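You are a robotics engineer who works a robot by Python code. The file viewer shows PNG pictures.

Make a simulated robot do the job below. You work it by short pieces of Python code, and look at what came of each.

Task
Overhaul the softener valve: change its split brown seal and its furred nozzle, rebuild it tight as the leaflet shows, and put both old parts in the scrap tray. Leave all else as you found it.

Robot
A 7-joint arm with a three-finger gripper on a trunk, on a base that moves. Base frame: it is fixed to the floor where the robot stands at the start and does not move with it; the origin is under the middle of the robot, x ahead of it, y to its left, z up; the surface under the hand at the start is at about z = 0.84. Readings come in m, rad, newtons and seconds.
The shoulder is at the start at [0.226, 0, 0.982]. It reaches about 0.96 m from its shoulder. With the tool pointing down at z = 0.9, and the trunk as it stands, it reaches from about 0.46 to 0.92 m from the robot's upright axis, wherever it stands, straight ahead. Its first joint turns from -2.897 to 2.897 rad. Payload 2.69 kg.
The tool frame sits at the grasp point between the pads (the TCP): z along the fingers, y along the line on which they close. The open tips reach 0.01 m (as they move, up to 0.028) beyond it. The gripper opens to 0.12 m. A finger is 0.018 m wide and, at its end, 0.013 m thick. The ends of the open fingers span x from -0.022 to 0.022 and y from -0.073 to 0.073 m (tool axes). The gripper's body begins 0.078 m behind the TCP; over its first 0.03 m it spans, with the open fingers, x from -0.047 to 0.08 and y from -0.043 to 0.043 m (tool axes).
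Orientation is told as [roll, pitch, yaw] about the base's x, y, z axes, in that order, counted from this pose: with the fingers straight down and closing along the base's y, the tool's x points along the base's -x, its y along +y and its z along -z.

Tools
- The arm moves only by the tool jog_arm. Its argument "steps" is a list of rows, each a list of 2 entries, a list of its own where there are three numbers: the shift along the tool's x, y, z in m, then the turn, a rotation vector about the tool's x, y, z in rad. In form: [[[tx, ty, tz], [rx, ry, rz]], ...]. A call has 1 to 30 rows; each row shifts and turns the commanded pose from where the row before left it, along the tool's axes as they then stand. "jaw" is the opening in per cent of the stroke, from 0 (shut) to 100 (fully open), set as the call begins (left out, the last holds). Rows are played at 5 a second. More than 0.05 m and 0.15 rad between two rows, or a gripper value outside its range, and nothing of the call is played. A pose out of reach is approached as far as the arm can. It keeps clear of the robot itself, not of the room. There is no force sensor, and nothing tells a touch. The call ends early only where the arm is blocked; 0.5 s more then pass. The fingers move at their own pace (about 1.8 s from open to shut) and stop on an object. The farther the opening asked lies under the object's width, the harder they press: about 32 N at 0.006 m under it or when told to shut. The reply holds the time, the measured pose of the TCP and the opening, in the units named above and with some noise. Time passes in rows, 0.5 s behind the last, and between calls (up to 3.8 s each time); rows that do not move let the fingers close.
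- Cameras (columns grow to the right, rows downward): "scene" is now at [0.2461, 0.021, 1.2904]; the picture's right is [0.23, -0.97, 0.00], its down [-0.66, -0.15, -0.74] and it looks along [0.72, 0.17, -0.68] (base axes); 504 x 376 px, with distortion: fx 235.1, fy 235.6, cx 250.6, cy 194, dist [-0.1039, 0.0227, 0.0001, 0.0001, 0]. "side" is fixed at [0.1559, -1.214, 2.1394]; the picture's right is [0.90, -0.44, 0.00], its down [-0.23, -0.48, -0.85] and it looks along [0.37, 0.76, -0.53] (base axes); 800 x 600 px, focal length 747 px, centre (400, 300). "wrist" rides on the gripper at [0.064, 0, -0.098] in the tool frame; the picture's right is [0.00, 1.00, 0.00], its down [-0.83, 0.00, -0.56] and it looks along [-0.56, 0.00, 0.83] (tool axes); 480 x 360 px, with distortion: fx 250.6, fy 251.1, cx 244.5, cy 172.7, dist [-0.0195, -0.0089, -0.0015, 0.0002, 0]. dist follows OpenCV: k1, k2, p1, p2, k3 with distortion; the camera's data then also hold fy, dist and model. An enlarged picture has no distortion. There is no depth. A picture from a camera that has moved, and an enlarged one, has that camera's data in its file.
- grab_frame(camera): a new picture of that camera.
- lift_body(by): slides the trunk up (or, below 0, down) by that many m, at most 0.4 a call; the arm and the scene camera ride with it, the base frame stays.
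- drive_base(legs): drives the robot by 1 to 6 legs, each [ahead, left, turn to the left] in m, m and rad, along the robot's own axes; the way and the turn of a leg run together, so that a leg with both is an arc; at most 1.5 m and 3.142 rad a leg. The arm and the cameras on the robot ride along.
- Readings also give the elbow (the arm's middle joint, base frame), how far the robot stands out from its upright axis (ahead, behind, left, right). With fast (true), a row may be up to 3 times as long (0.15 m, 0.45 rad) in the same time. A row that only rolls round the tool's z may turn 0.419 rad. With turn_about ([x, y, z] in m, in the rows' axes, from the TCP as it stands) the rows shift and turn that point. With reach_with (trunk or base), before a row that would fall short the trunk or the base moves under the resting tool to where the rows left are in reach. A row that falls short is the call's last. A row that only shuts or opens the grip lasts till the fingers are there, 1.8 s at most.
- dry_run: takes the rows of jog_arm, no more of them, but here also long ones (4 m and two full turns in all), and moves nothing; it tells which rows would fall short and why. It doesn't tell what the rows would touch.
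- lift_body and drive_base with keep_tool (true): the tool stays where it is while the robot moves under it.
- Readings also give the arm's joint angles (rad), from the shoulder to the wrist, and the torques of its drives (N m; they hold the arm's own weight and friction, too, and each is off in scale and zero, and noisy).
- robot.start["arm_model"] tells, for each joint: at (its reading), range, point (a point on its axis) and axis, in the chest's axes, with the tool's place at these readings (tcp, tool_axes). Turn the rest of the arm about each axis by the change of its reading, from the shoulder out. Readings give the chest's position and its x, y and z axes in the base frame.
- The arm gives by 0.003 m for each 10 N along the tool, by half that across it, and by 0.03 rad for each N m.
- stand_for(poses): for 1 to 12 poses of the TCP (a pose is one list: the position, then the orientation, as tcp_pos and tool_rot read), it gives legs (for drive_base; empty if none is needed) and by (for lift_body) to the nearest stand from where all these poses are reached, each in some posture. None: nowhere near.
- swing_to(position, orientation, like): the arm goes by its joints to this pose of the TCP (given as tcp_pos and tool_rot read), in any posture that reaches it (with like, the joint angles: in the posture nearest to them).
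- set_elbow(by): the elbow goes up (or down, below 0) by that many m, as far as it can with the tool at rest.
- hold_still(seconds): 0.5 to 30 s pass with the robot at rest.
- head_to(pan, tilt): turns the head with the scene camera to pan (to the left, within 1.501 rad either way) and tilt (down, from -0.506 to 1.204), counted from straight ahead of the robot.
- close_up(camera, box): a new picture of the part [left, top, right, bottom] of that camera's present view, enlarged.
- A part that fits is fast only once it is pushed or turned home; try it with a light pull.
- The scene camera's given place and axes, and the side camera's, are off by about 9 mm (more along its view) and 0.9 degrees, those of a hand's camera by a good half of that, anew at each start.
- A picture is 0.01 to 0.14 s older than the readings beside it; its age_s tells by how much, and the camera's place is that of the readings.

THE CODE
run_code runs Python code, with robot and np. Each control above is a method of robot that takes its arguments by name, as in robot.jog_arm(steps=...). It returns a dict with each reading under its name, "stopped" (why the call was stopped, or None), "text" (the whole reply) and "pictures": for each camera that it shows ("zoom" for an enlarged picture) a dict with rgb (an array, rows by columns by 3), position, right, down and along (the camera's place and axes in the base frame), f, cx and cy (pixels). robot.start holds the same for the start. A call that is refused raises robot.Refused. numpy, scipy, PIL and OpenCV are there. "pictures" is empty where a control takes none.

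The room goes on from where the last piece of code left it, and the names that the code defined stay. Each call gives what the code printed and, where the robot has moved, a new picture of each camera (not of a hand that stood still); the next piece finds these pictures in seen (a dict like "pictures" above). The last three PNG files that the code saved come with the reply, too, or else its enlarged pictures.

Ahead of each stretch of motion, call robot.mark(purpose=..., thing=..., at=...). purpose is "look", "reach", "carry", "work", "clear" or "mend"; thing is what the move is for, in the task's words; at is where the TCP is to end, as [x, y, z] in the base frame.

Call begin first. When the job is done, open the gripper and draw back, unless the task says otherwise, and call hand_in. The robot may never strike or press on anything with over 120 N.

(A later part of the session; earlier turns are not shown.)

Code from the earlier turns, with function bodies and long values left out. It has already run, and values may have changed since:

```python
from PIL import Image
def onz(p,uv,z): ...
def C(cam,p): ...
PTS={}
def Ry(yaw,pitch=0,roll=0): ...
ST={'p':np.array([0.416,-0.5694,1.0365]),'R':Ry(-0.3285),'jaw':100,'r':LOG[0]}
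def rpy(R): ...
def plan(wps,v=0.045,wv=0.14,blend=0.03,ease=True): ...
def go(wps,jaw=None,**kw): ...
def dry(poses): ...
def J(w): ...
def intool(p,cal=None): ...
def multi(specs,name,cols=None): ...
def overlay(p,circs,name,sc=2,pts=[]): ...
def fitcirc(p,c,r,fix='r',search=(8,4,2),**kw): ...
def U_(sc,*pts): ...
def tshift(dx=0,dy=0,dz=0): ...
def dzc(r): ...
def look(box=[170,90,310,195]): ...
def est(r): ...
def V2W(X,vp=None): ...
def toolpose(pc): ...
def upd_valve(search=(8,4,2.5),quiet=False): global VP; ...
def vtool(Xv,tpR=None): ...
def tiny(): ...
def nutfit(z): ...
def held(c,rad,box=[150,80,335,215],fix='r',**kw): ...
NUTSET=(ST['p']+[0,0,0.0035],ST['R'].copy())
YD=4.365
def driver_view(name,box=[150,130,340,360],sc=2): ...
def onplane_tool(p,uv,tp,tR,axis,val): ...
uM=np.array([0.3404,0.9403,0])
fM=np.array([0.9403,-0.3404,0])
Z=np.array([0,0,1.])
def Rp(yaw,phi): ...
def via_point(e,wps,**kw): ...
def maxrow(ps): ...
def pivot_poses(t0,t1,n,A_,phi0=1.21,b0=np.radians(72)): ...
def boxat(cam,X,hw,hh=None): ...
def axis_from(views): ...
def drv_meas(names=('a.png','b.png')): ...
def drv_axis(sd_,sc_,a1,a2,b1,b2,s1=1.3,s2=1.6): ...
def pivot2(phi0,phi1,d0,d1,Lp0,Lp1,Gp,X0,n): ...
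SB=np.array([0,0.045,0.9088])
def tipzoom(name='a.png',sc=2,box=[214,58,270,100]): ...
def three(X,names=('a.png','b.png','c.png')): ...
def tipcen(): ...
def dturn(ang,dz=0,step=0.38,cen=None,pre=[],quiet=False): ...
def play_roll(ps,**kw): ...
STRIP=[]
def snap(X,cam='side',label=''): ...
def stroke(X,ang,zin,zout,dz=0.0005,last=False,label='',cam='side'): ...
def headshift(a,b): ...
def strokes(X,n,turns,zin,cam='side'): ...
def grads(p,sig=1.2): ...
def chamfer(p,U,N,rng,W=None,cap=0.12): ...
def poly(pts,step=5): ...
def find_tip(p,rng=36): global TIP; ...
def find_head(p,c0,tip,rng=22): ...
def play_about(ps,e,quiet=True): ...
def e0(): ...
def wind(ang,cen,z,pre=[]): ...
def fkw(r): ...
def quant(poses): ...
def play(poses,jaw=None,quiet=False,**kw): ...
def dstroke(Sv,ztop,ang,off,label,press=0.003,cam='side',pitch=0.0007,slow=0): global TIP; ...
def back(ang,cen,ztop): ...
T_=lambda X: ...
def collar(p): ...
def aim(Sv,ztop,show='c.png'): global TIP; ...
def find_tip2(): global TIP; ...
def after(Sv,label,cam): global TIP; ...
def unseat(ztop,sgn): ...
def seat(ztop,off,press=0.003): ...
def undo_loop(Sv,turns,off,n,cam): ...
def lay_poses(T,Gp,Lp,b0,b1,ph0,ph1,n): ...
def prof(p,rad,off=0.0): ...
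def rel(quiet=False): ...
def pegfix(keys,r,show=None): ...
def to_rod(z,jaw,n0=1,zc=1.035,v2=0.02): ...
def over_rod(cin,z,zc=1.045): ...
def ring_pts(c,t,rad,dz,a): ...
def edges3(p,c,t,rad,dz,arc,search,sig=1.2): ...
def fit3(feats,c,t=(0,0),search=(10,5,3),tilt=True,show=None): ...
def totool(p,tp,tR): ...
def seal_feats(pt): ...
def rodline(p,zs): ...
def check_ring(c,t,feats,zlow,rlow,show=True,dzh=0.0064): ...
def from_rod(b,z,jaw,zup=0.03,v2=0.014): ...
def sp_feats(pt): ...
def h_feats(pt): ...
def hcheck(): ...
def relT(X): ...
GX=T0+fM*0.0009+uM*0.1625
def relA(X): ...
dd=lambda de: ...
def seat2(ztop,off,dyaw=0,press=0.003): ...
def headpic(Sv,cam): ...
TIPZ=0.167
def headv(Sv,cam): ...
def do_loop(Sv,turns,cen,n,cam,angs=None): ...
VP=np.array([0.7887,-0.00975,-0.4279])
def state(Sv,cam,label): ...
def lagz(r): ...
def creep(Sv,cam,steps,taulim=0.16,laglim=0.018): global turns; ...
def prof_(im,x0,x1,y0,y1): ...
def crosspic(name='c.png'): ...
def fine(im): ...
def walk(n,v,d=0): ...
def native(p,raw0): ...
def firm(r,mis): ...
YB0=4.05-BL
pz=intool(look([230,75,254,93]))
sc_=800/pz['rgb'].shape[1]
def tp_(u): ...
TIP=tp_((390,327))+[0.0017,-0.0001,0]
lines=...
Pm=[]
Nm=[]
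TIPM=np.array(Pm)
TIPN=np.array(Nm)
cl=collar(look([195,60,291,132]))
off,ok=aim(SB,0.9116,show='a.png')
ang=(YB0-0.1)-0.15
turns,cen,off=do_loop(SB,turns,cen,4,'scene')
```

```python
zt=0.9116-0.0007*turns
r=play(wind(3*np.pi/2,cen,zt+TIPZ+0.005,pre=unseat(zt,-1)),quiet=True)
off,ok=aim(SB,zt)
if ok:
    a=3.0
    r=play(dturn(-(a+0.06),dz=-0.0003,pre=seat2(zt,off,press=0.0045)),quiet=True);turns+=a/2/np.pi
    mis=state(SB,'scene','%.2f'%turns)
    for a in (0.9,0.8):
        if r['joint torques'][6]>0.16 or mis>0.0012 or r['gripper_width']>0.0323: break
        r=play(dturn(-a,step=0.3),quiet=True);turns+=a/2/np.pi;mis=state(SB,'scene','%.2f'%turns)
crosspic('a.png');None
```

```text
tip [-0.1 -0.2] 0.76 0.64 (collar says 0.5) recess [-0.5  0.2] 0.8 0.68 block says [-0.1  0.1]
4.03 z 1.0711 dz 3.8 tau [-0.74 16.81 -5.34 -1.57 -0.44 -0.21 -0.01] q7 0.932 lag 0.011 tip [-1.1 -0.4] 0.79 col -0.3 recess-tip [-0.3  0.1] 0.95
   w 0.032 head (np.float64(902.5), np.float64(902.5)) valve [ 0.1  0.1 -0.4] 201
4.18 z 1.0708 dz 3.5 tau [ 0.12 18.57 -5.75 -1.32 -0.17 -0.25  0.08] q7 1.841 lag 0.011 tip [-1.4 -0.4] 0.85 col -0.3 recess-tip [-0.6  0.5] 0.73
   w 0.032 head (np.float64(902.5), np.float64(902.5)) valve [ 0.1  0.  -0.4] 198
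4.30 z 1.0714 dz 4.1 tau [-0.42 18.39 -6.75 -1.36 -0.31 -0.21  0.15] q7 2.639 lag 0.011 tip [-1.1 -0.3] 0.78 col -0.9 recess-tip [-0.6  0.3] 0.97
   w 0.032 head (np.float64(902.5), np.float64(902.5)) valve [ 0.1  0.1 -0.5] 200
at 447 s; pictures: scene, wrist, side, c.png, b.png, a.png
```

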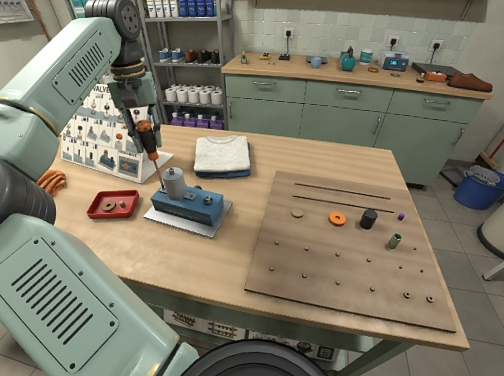

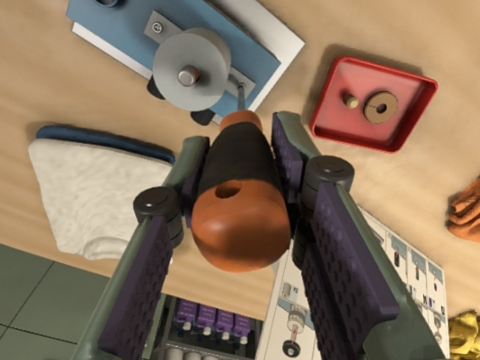

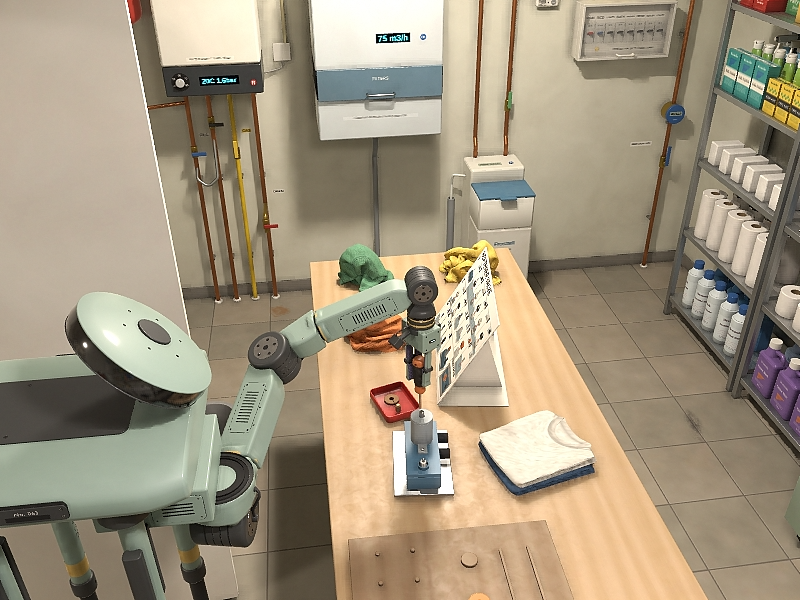

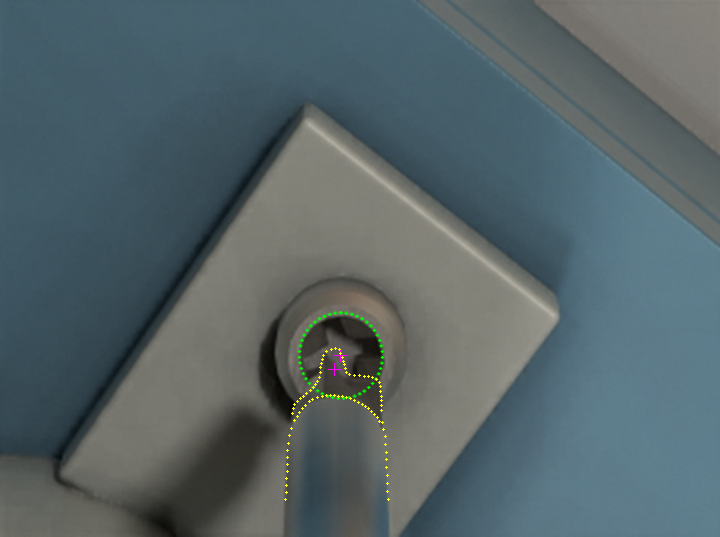

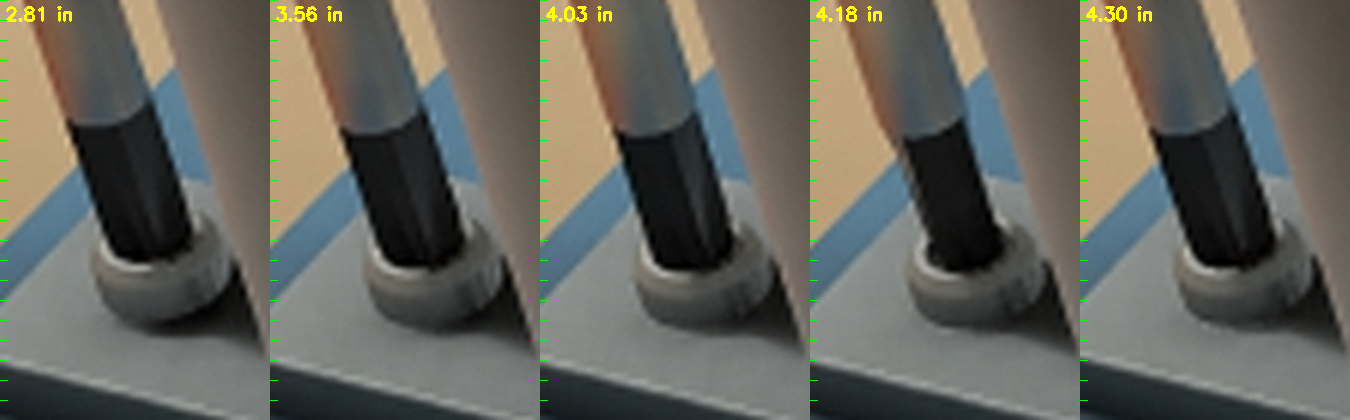

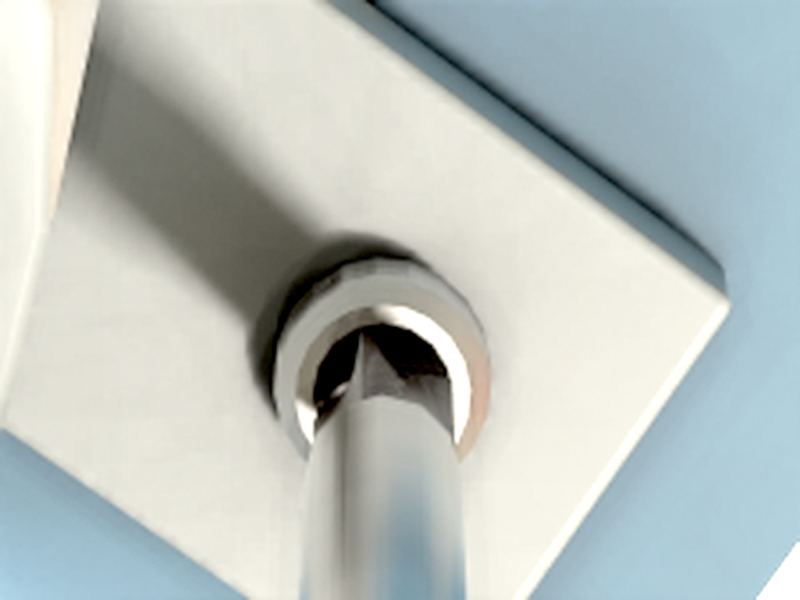

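```python
zt=0.9085;cen=tipcen()
r=play(wind(3*np.pi/2,cen,zt+TIPZ+0.005,pre=unseat(zt,-1)),quiet=True)
off,ok=aim(SB,zt)
def firm(r,mis): return r['joint torques'][6]>0.56 or lagz(r)>0.028 or mis>0.0013 or r['gripper_width']>0.0324 or dzc(r)>0.0072
if ok:
    a=1.75
    r=play(dturn(-(a+0.06),pre=seat2(zt,off,press=0.0052),step=0.31),quiet=True);turns+=a/2/np.pi
    mis=state(SB,'scene','%.2f'%turns)
    for a in (0.35,0.25,0.18,0.18,0.18,0.18,0.18):
        if firm(r,mis): break
        r=play(dturn(-a,step=0.2),quiet=True);turns+=a/2/np.pi;mis=state(SB,'scene','%.2f'%turns)
crosspic('a.png');print(rpy(ST['R'])[2]%(2*np.pi))
```

```text
tip [-1.2 -0.3] 0.82 0.68 (collar says -0.1) recess [-1.3 -0.6] 0.79 0.69 block says [-0.6 -0.9]
4.58 z 1.0706 dz 4.4 tau [-0.11 16.96 -5.02 -0.87 -0.42  0.24  0.36] q7 -0.333 lag 0.021 tip [-1.3 -0.3] 0.84 col -0.6 recess-tip [-0.3  0.3] 0.78
   w 0.032 head (np.float64(902.5), np.float64(902.5)) valve [ 0.1  0.  -0.7] 199
4.64 z 1.0706 dz 4.4 tau [ 0.09 16.68 -4.95 -1.12 -0.4   0.39  0.35] q7 0.009 lag 0.025 tip [-1.2 -0.3] 0.79 col -0.6 recess-tip [-0.4  0. ] 0.84
   w 0.032 head (np.float64(902.5), np.float64(902.5)) valve [ 0.1  0.2 -0.8] 202
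4.68 z 1.0707 dz 4.5 tau [-0.44 16.69 -5.73 -0.98 -0.46  0.26  0.47] q7 0.265 lag 0.026 tip [-1.1 -0.3] 0.8 col -0.6 recess-tip [-0.3  0.2] 0.91
   w 0.032 head (np.float64(902.5), np.float64(902.5)) valve [ 0.2  0.3 -0.6] 202
4.71 z 1.071 dz 4.8 tau [ 0.27 16.76 -5.26 -0.64 -0.46  0.06  0.65] q7 0.435 lag 0.032 tip [-1.  -0.7] 0.75 col -0.6 recess-tip [-0.3  0.1] 0.93
   w 0.032 head (np.float64(902.5), np.float64(902.5)) valve [ 0.2  0.3 -0.7] 201
2.344834551277587
at 455 s; pictures: scene, wrist, side, c.png, b.png, a.png
```

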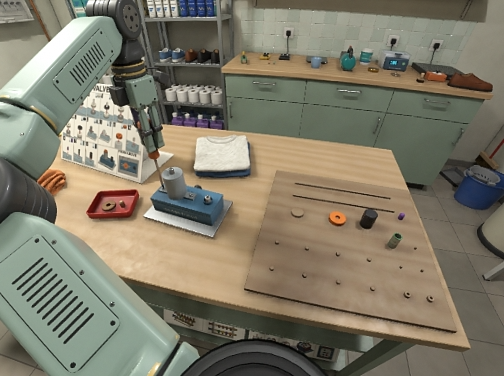

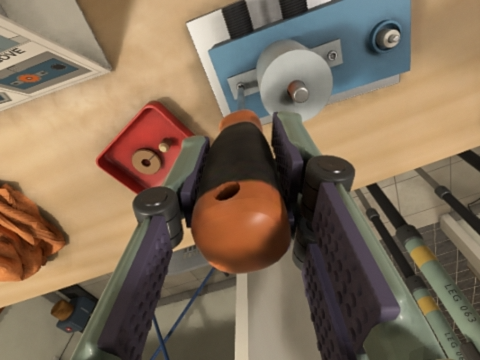

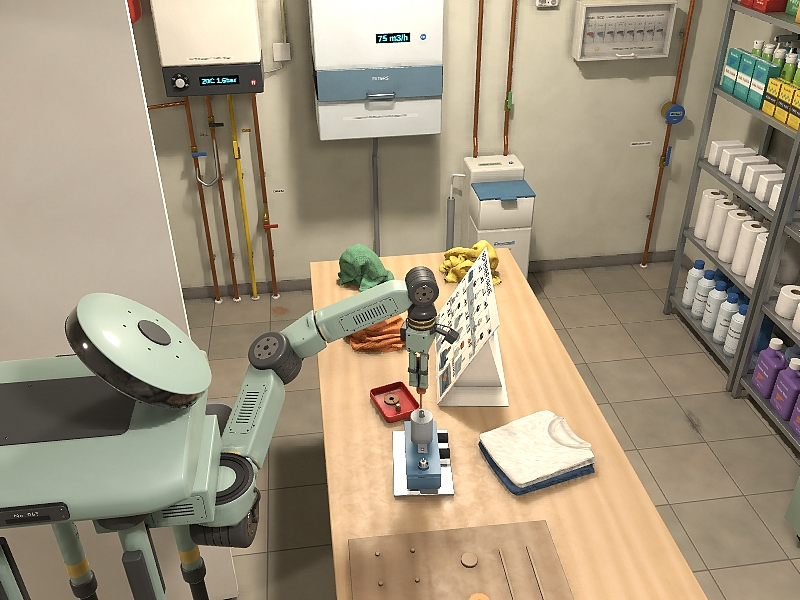

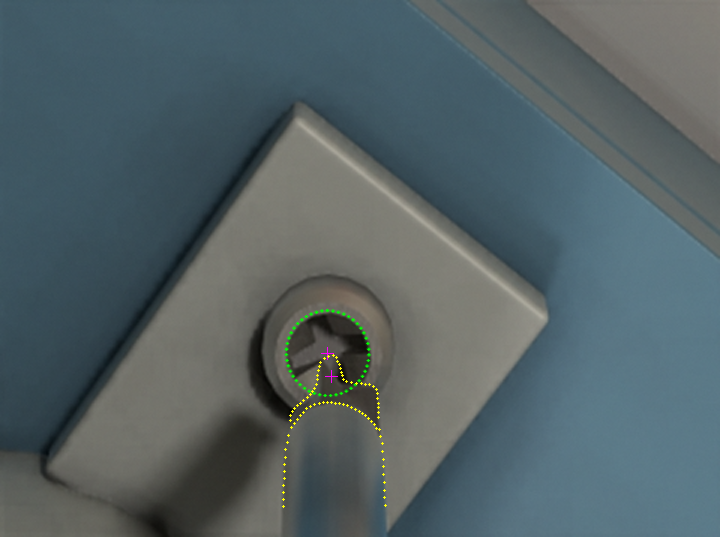

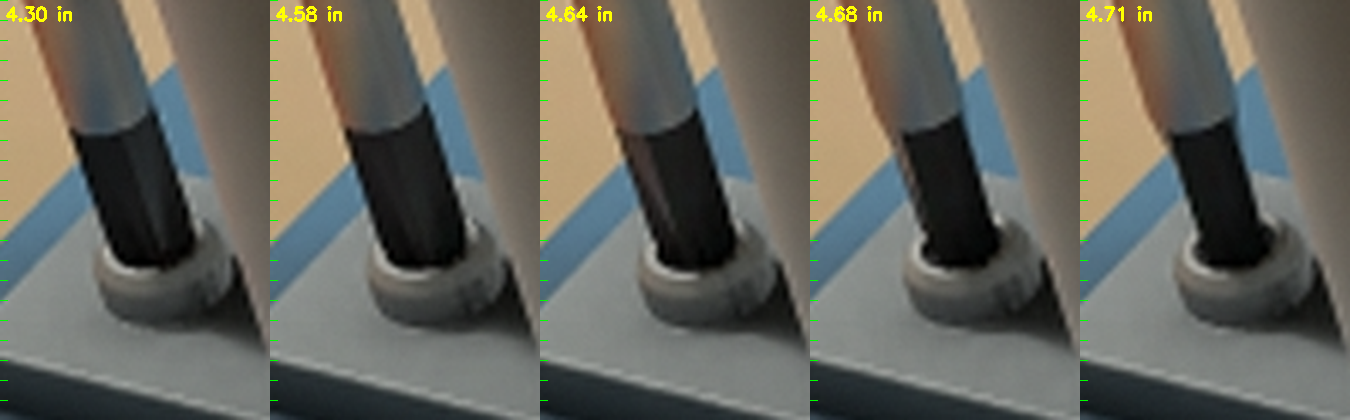

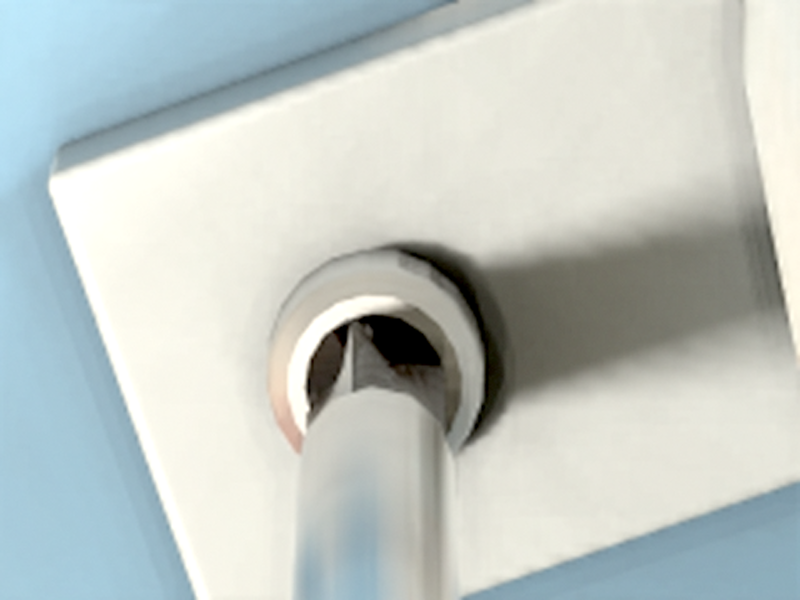

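```python
i0=crosspic(None)
r=play(dturn(-0.09,step=0.05),quiet=True);mis=state(SB,'scene','last')
i1=crosspic(None)
Image.fromarray(np.hstack([i0,i1])).save('a.png')
```

```text
last z 1.0711 dz 4.9 tau [ 0.01 16.78 -6.02 -0.35 -0.47 -0.01  0.73] q7 0.524 lag 0.032 tip [-1.9 -1.1] 0.75 col -1.5 recess-tip [-0.3  0. ] 0.93
   w 0.032 head (np.float64(902.5), np.float64(902.5)) valve [ 0.1  0.2 -0.4] 201
at 456 s; pictures: scene, wrist, side, b.png, a.png
```

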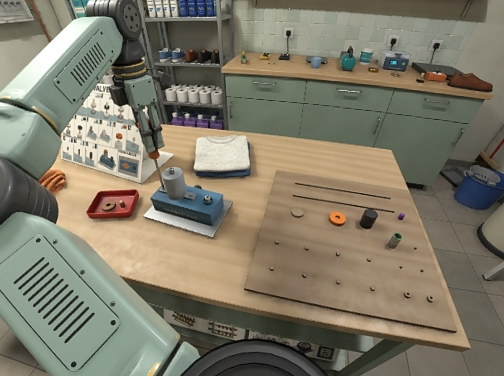

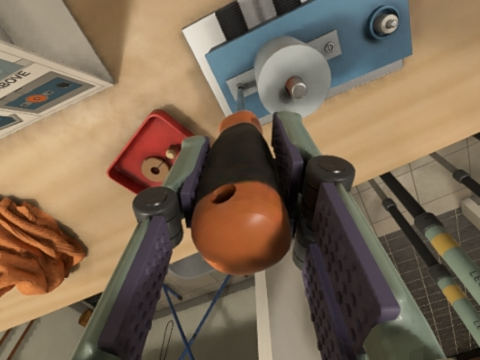

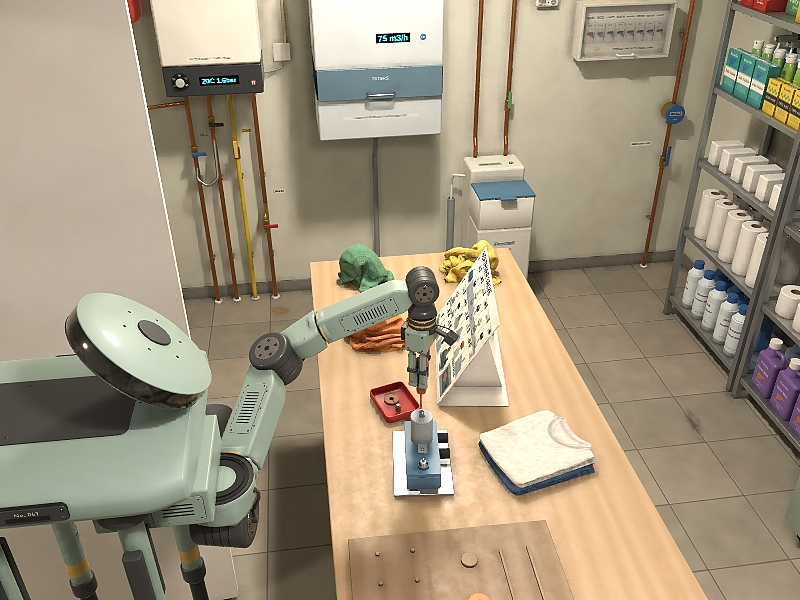

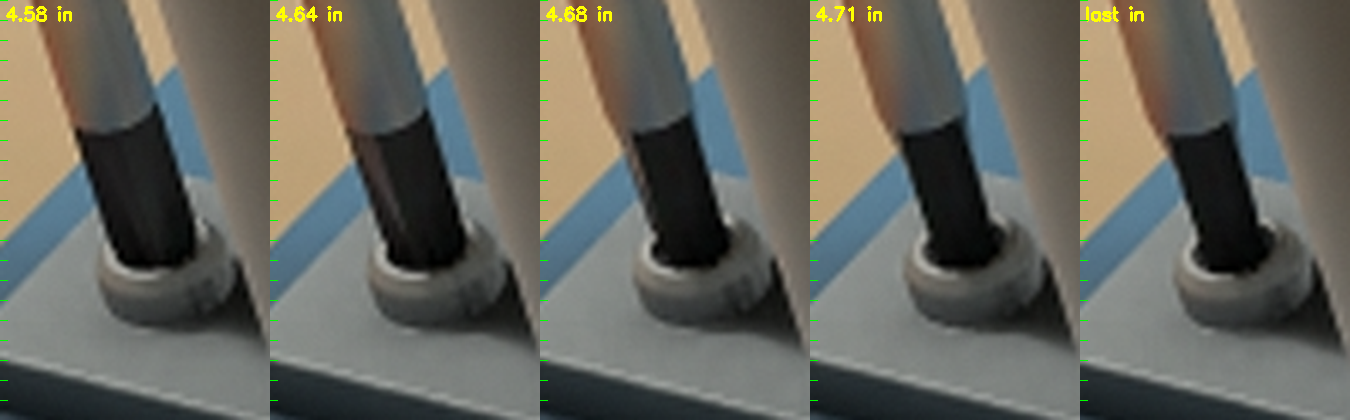

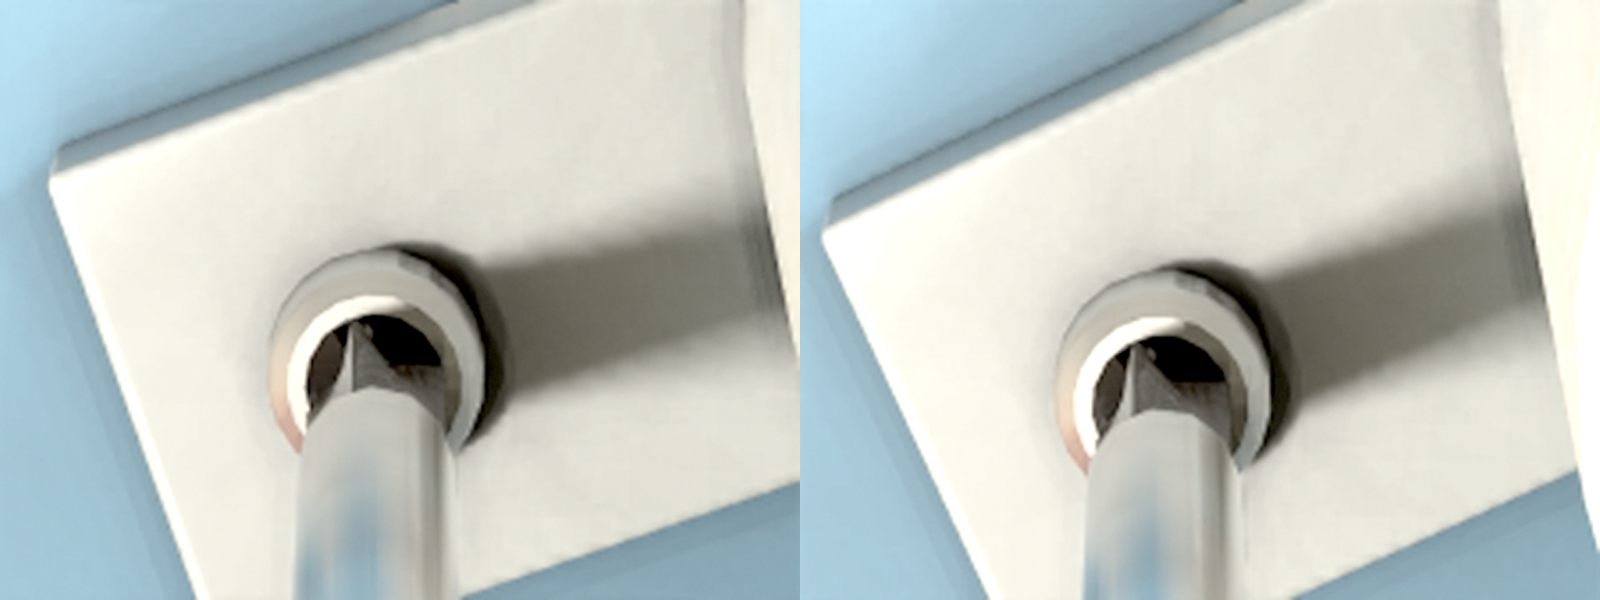

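```python
r=play(dturn(0.08,step=0.04),quiet=True);print('tau7',r['joint torques'][6],'lag',lagz(r))
if r['joint torques'][6]>0.12:
    r=play(dturn(0.03,step=0.04),quiet=True);print('tau7',r['joint torques'][6],'lag',lagz(r))
robot.mark(purpose='carry',thing='screwdriver back to its rails',at=[0.799,-0.442,0.884])
R_=ST['R'].copy();xy=ST['p'][:2];z0=ST['p'][2]
pre=[(np.r_[xy,z0+0.0035],R_),(np.r_[xy,z0+0.0065],R_),(np.r_[xy,z0+0.0095],R_),(np.r_[xy,z0+0.013],R_)]
Tc=np.array([0.7438,-0.5913,0.8477]);RL=Rp(YD,-0.6)
sv=(ST['p'].copy(),ST['R'].copy());ST['p'],ST['R']=pre[-1];X0=ST['p']+ST['R']@TIP;bi=np.array([-0.0022,0.0006,0])
ps=pre+via_point(TIP,[(X0+Z*0.008,R_,0.01),(V2W([0.046,0.032,0.922])+bi,Ry(2.6),0.025),(V2W([0.056,-0.04,0.924])+bi,Ry(2.95),0.035),(np.array([0.79,-0.25,0.93]),Ry(3.7)),(Tc+uM*0.02+Z*0.05,RL),(Tc+Z*0.005,RL,0.015)],blend=0.015)
ST['p'],ST['R']=sv
print(maxrow(ps),min(np.linalg.norm((p+R@TIP)[:2]-VP[:2]) for p,R in ps));d_=dry(ps)
if 'every row is in reach' in d_['text']:
    r=play(ps)
    pe,Re=est(r);print('tip',relT(pe+Re@TIP))
    pS,pD=multi([('scene',boxat('scene',[0.76,-0.54,0.88],50),1.8),('side',boxat('side',V2W([0,0,0.93]),40),0.9)],'b.png')
```

```text
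tau7 -0.08 lag -0.0008061048414720035
(np.float64(0.033), np.float64(0.134), 27) 0.04337806322756794
every row is in reach
t 462.6 cmd [ 0.7775 -0.5016  0.9895] rpy [ 0.    -0.6   -1.918] w 0.032 | tcp-cmd [ 4.1 -1.2  0.4] [-1. -0.  3.] cam-cmd [ 4.1 -0.2  1.1] [-2. -2.  1.]
   q [-0.653  1.836  1.497  1.351  0.866  1.307 -2.244] tau [-0.53 22.04 -9.68 -1.98 -0.93 -0.97 -0.08]
tip [ 2.3 -0.5  6.3]
at 463 s; pictures: scene, wrist, side, b.png
```

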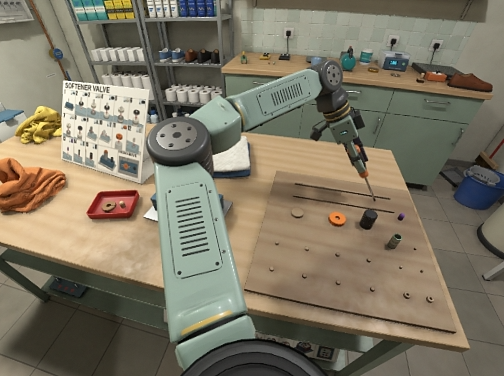

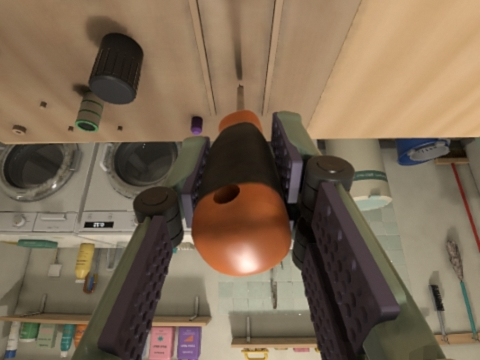

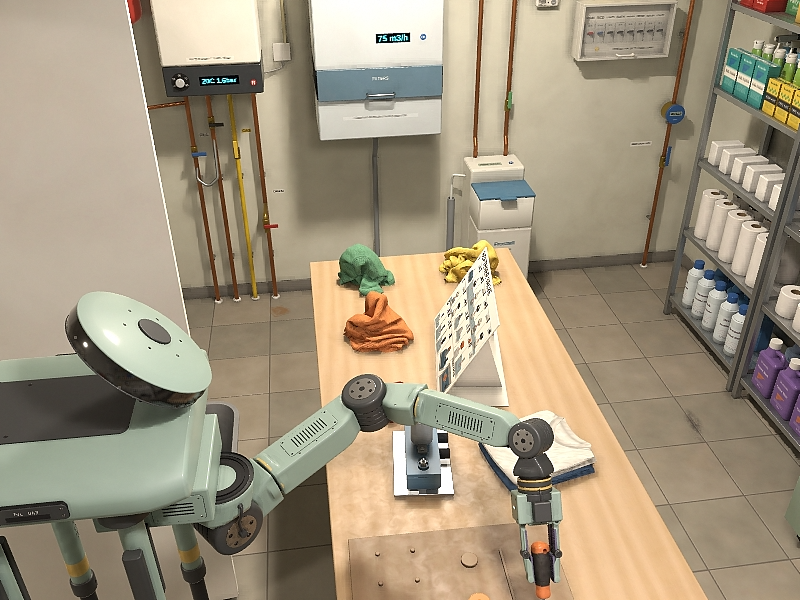

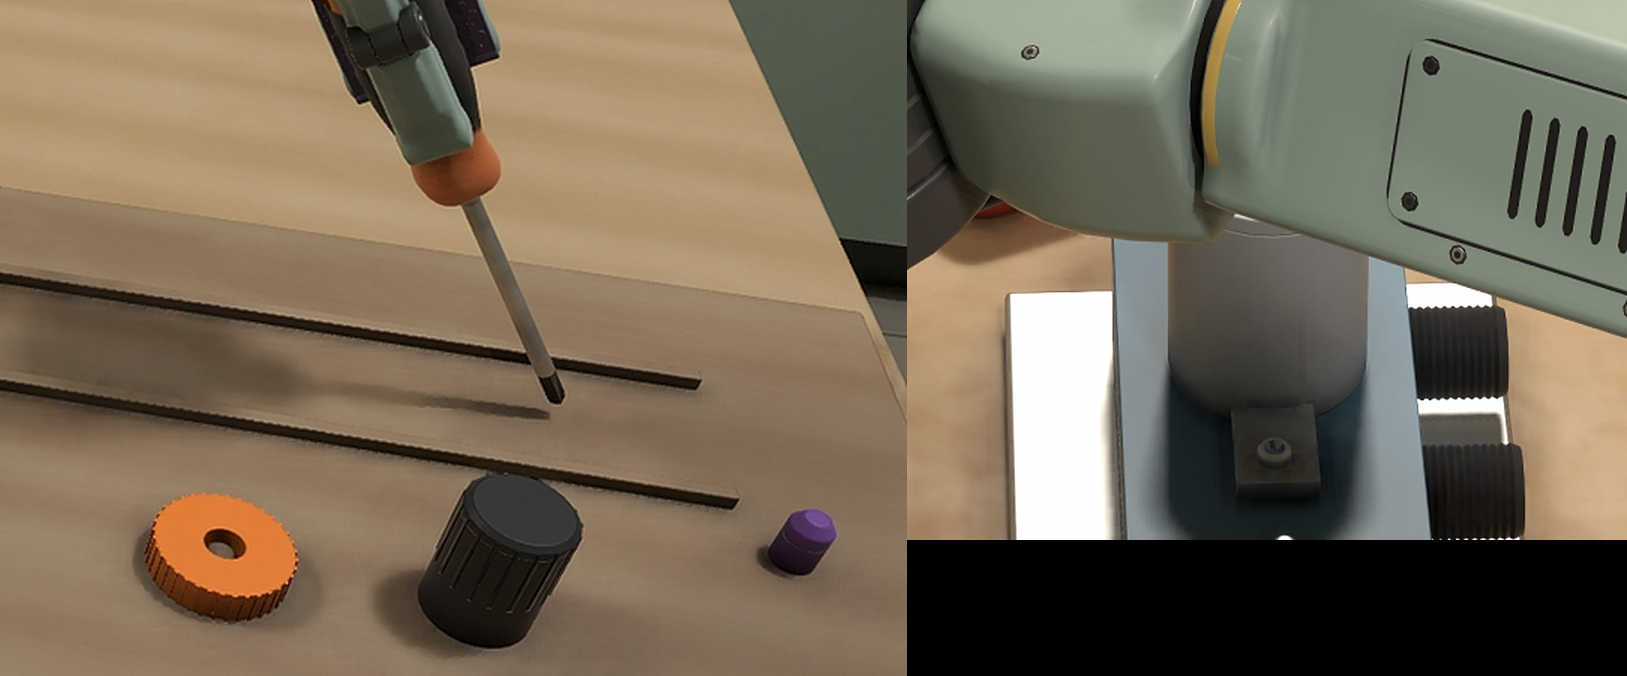

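```python
Gp=np.array([-0.001,-0.0003,0.009]);v_=-(ST['R']@(TIP-Gp));b0=np.arctan2(v_[2],v_@uM);print(np.degrees(b0))
ps=lay_poses(Tc-fM*0.0008,Gp,0.158,b0,np.radians(13),-0.6,0,9)
last=ps[-1][0].copy();last[2]=0.8838;last+=uM*0.001
ps+=[((ps[-1][0]+last)/2,ps[-1][1]),(last,ps[-1][1])]
print(np.round(ps[0][0]-ST['p'],4),maxrow(ps));r=play(ps);print(relT(est(r)[0]))
pS,pD=multi([('scene',boxat('scene',[0.78,-0.49,0.86],56),2),('side',boxat('side',GX,40),1.0)],'b.png')
```

```text
55.31009229797875
[-0.0016  0.0006 -0.005 ] (np.float64(0.013), np.float64(0.067), 12)
t 465.4 cmd [ 0.7964 -0.4445  0.8838] rpy [ 0.    -0.    -1.918] w 0.0308 | tcp-cmd [2.4 1.1 0.5] [-13.   4.   3.] cam-cmd [2.1 1.  1.5] [-14.   5.   2.]
   q [-0.531  1.913  1.751  1.4    1.192  1.452 -2.37 ] tau [-0.96 21.15 -7.42 -3.25  0.1   0.17 -0.02]
[ -1.  156.5  37.6]
at 465 s; pictures: scene, wrist, side, b.png
```

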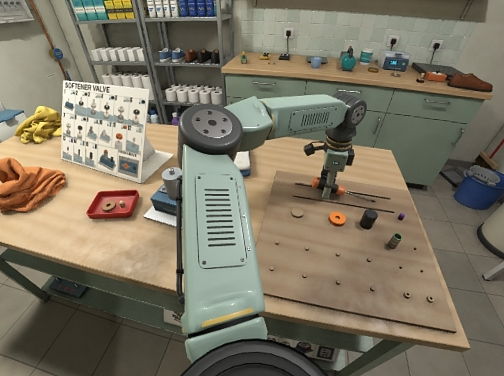

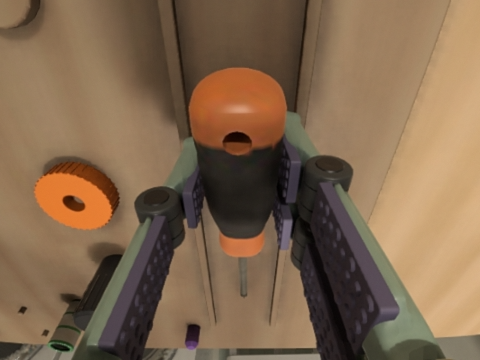

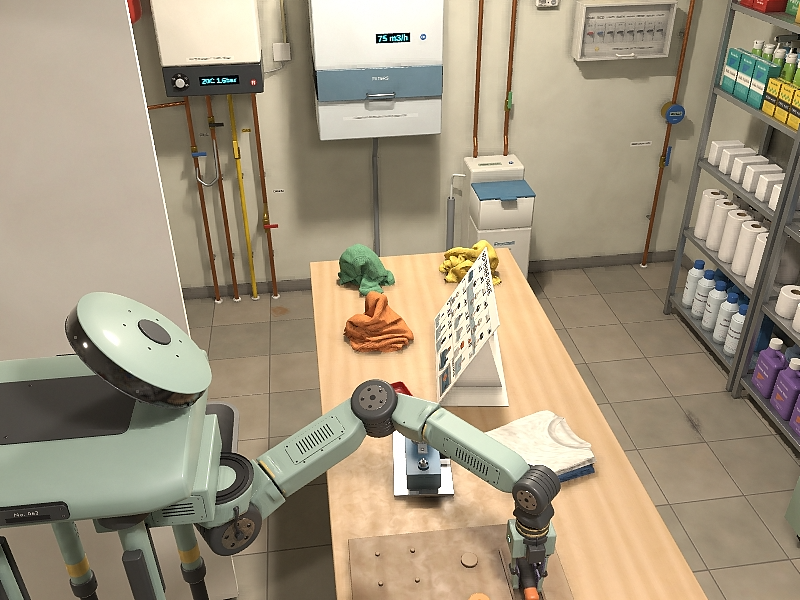

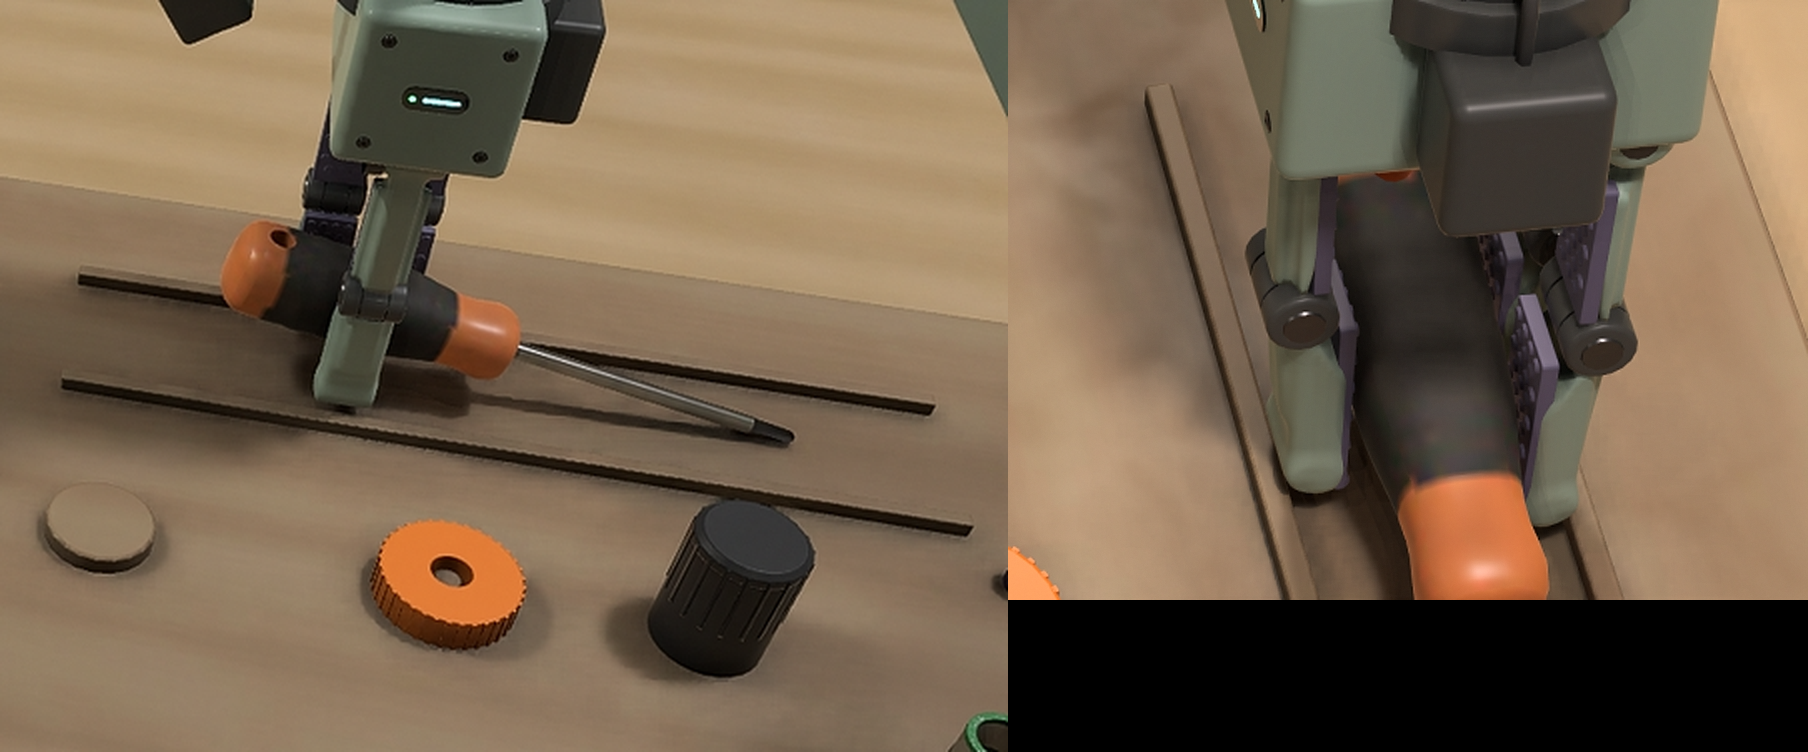

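```python
robot.mark(purpose='clear',thing='screwdriver',at=[0.798,-0.443,0.91])
p=ST['p'].copy();R=ST['R'].copy()
r=play([(p+Z*0.001,R)]*3+[(p+Z*0.006,R),(p+Z*0.018,R),(p+Z*0.034,R)],jaw=J(0.0365))
_=multi([('scene',boxat('scene',[0.76,-0.49,0.86],60),2)],'b.png')
pn=C('scene',robot.close_up(camera='scene',box=boxat('scene',PTS['nut'],21))['pictures']['zoom'])
cn,rn,e=fitcirc(pn,PTS['nut'],0.0215,'z',search=(12,6,3));print(cn,rn,e,NUTSET)
```

```text
t 467.3 cmd [ 0.7964 -0.4445  0.9178] rpy [ 0.    -0.    -1.918] w 0.0357 | tcp-cmd [2.9 0.4 0.8] [-1.  3.  2.] cam-cmd [1.6 0.4 0.4] [-4.  3.  2.]
   q [-0.524  1.957  1.723  1.37   1.159  1.506 -2.356] tau [ 0.5  20.71 -8.   -3.87 -0.25 -0.04 -0.03]
[ 0.6921 -0.4423  0.8606] 0.0220660942725943 0.189 (array([ 0.6935, -0.4418,  0.8813]), array([[ 0.9422, -0.335 ,  0.    ],
       [-0.335 , -0.9422, -0.    ],
       [ 0.    ,  0.    , -1.    ]]))
at 467 s; pictures: scene, wrist, side, b.png
```

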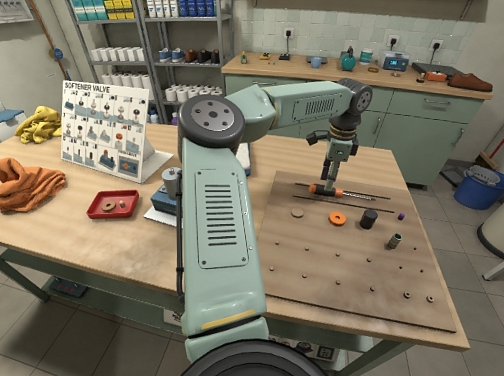

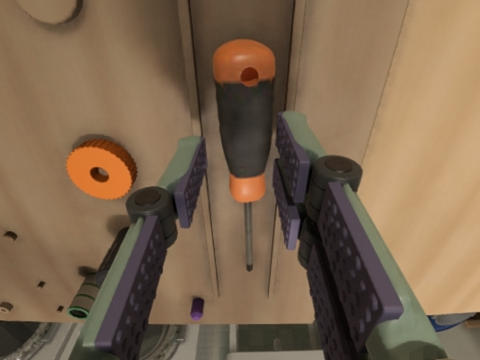

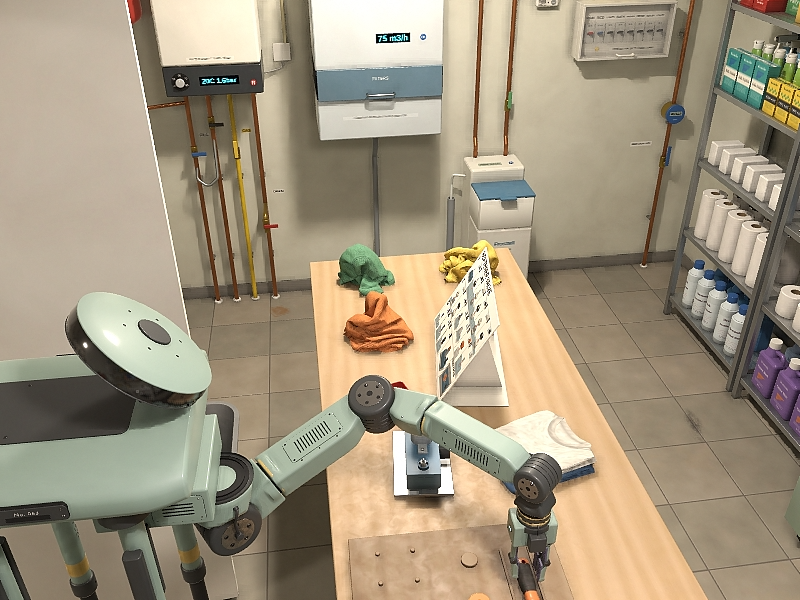

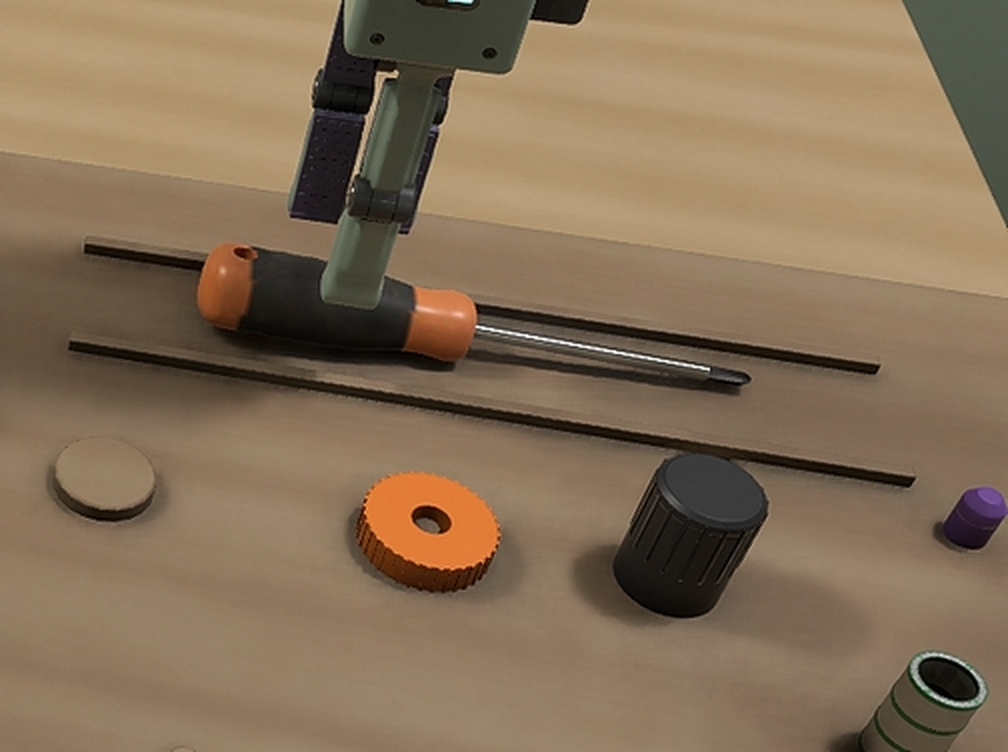

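```python
robot.mark(purpose='reach',thing='orange nut',at=[0.6923,-0.4422,0.879])
p=ST['p'].copy();R=ST['R'].copy();b=np.array([0.6923,-0.4422])-[0.0005,0.0005]
r=go([(p+[-0.02,0,0.008],R,0.02),(np.r_[b,0.915],R,0.03),(np.r_[b,0.8778],R,0.012)],jaw=J(0.056),blend=0.015)
def nut_feats(pt): return [(pt,0.0218,0,[(115,245)]),(pt,0.0067,0,[(0,360)])]
pt=intool(look([160,90,320,210]));c,t,m=fit3(nut_feats(pt),np.array([0,0,0.018]),search=(16,8,4,3),tilt=False,show='a.png');print(c*1000,np.degrees(t),m,est(r)[0])
print(fitcirc(pt,c,0.0067,'z',search=(6,3)),fitcirc(pt,c,0.0218,'z',search=(6,3),arc=[(100,260)]))
_=multi([('scene',boxat('scene',PTS['nut'],24),1.4)],'b.png')
```

```text
t 469.4 cmd [ 0.6918 -0.4426  0.8778] rpy [ 0.    -0.    -1.918] w 0.0562 | tcp-cmd [ 3.7 -1.6  0.5] [-1.  3.  2.] cam-cmd [3.4 0.  0.8] [-3.  4. -0.]
   q [-0.641  1.878  1.606  1.78   1.274  1.473 -2.672] tau [-0.48 18.3  -8.85 -2.62 -0.22 -0.18 -0.07]
[-2.4938 -3.0458 21.9826] [0. 0.] 0.18 [ 0.6953 -0.4434  0.8784]
(array([-0.0025, -0.003 ,  0.022 ]), np.float64(0.006685627471031602), np.float64(0.042)) (array([-0.0028, -0.0034,  0.022 ]), np.float64(0.02208781438564327), np.float64(0.109))
at 469 s; pictures: scene, wrist, side, a.png, b.png
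```

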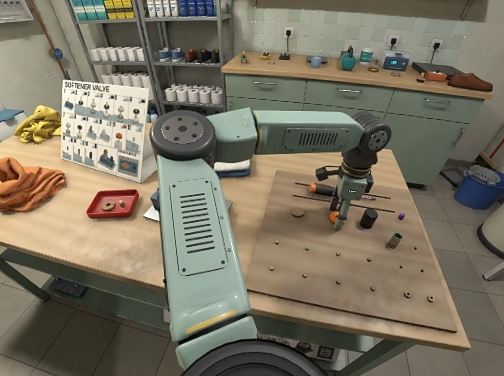

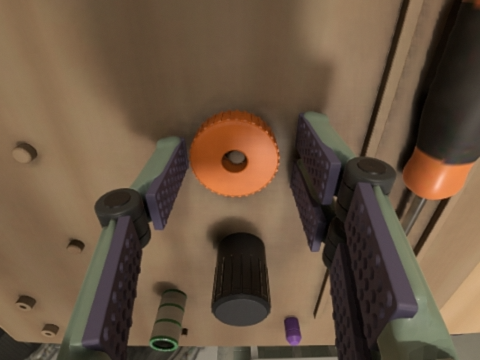

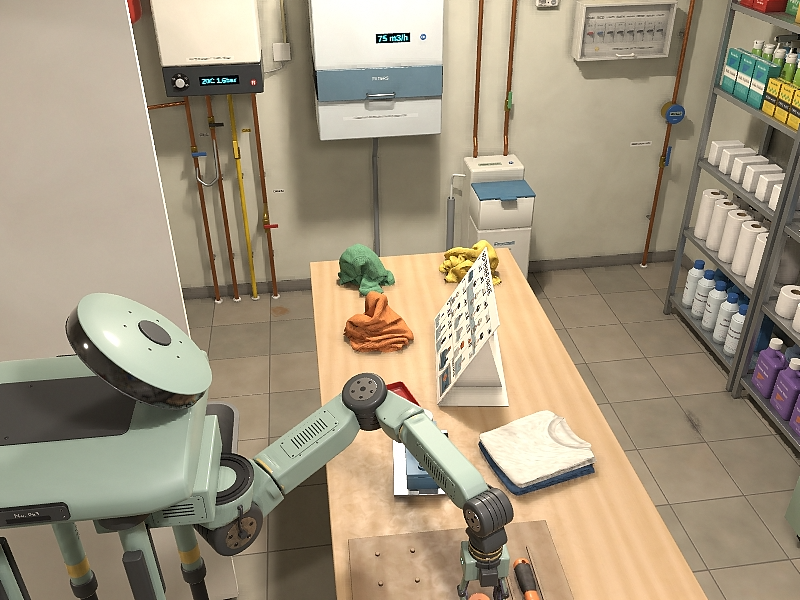

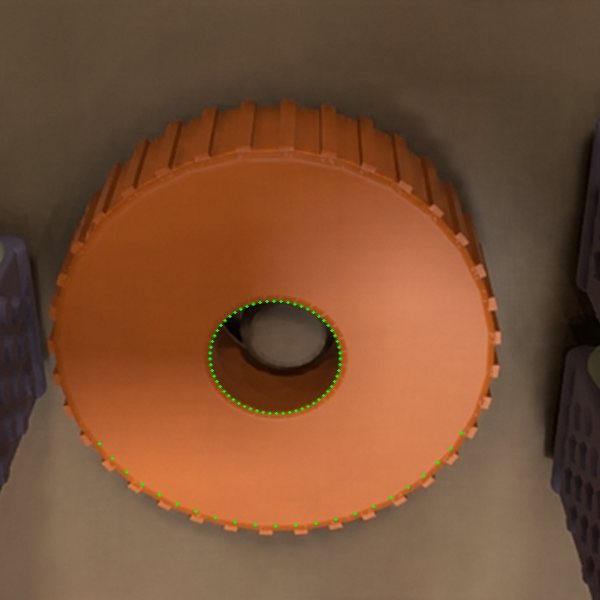

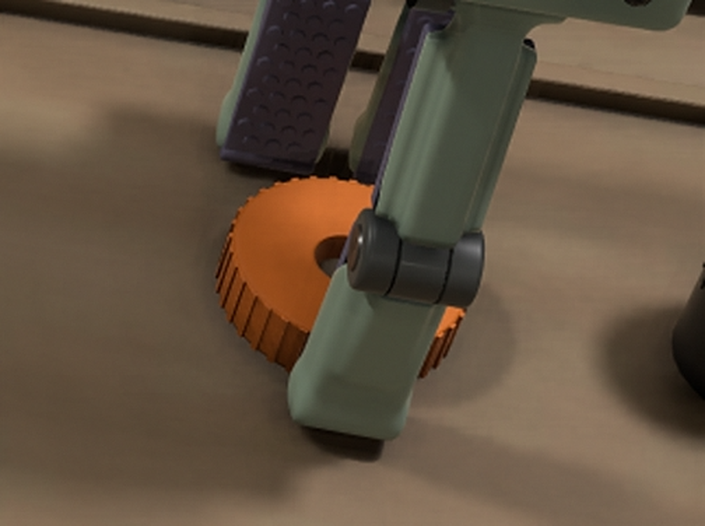

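```python
p=tshift(-0.0003,-0.0036,0.0004)
r=play([(p,ST['R'])]*3,jaw=J(0.0355))
def nutfit(zt,c0=np.zeros(3),show=None):
    pt=intool(look([160,90,320,210]));c=np.array([c0[0],c0[1],zt])
    ch,rh,e=fitcirc(pt,c,0.0065,'z',search=(12,6,3),arc=[(-100,100)]);co,ro,e2=fitcirc(pt,ch,0.0214,'z',search=(8,4,3),arc=[(110,250),(-50,50)])
    print('   nut in tool: hole',np.round(ch*1000,2),round(rh*1000,2),e,'rim',np.round(co*1000,2),round(ro*1000,2),e2)
    if show: overlay(pt,[(ch,rh),(co,ro)],show,1.6)
    return ch,co
NZ=est(r)[0][2]-0.8597;print('top at',NZ);ch,co=nutfit(NZ)
robot.mark(purpose='carry',thing='orange nut',at=[VP[0],VP[1],1.003])
YN0=5.3;p=ST['p'].copy();R=ST['R'].copy();b=VP[:2]-[0.0018,-0.0002]-(Ry(YN0)@np.r_[ch[:2]-[-0.0008,0.0007],0])[:2];d=b-p[:2];d/=np.linalg.norm(d)
ps=plan([(p+[0,0,0.012],R,0.008),(p+[0,0,0.04],R,0.025),(np.r_[p[:2]+d*0.06,0.99],R),(np.r_[b-d*0.05,1.047],Ry(YN0-0.1)),(np.r_[b,1.044],Ry(YN0),0.03),(np.r_[b,1.0195],Ry(YN0),0.01)],blend=0.02)
d_=dry(ps);r=play(ps)
upd_valve();tp,tR=rel();ch,co=nutfit(NZ,ch,'a.png')
pS,pD=multi([('scene',boxat('scene',[VP[0],VP[1],0.985],24),1.6),('side',boxat('side',[VP[0],VP[1],0.985],30),1.1)],'b.png')
```

```text
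t 470.1 cmd [ 0.6883 -0.4417  0.8774] rpy [ 0.    -0.    -1.918] w 0.0425 | tcp-cmd [ 3.5 -0.2  1.2] [-2.  1.  2.] cam-cmd [ 3.5 -0.3  0.5] [-4.  2.  1.]
   q [-0.648  1.88   1.604  1.794  1.274  1.47  -2.681] tau [-0.11 18.36 -8.63 -2.33 -0.29 -0.05 -0.02]
top at 0.018550571934705107
   nut in tool: hole [-1.41  0.82 18.55] 6.58 0.039 rim [-1.38  0.18 18.55] 21.85 0.193
every row is in reach
t 474.1 cmd [ 0.7864 -0.0092  1.0195] rpy [-0.    -0.    -0.983] w 0.0425 | tcp-cmd [ 0.9 -0.7  0.7] [4. 4. 1.] cam-cmd [1.7 0.7 0.1] [3. 3. 0.]
   q [-1.433  1.957  1.391  1.499  1.194  1.768 -2.627] tau [-0.14 19.56 -8.64 -3.35 -0.28 -0.21 -0.03]
valve [ 0.7888 -0.0097 -0.4286] moved [ 0.1  0.1 -0.7] 200 0.43
tool [ 0.7877 -0.0096  1.0196] [-0.0021  0.0036 -0.9806] tool-cmd [ 1.3 -0.4  0.1] rodtop in tool [-0.77  0.9  35.61]
   nut in tool: hole [-2.09  0.74 18.55] 7.16 0.082 rim [-1.44  0.8  18.55] 22.05 0.103
at 474 s; pictures: scene, wrist, side, a.png, b.png
```

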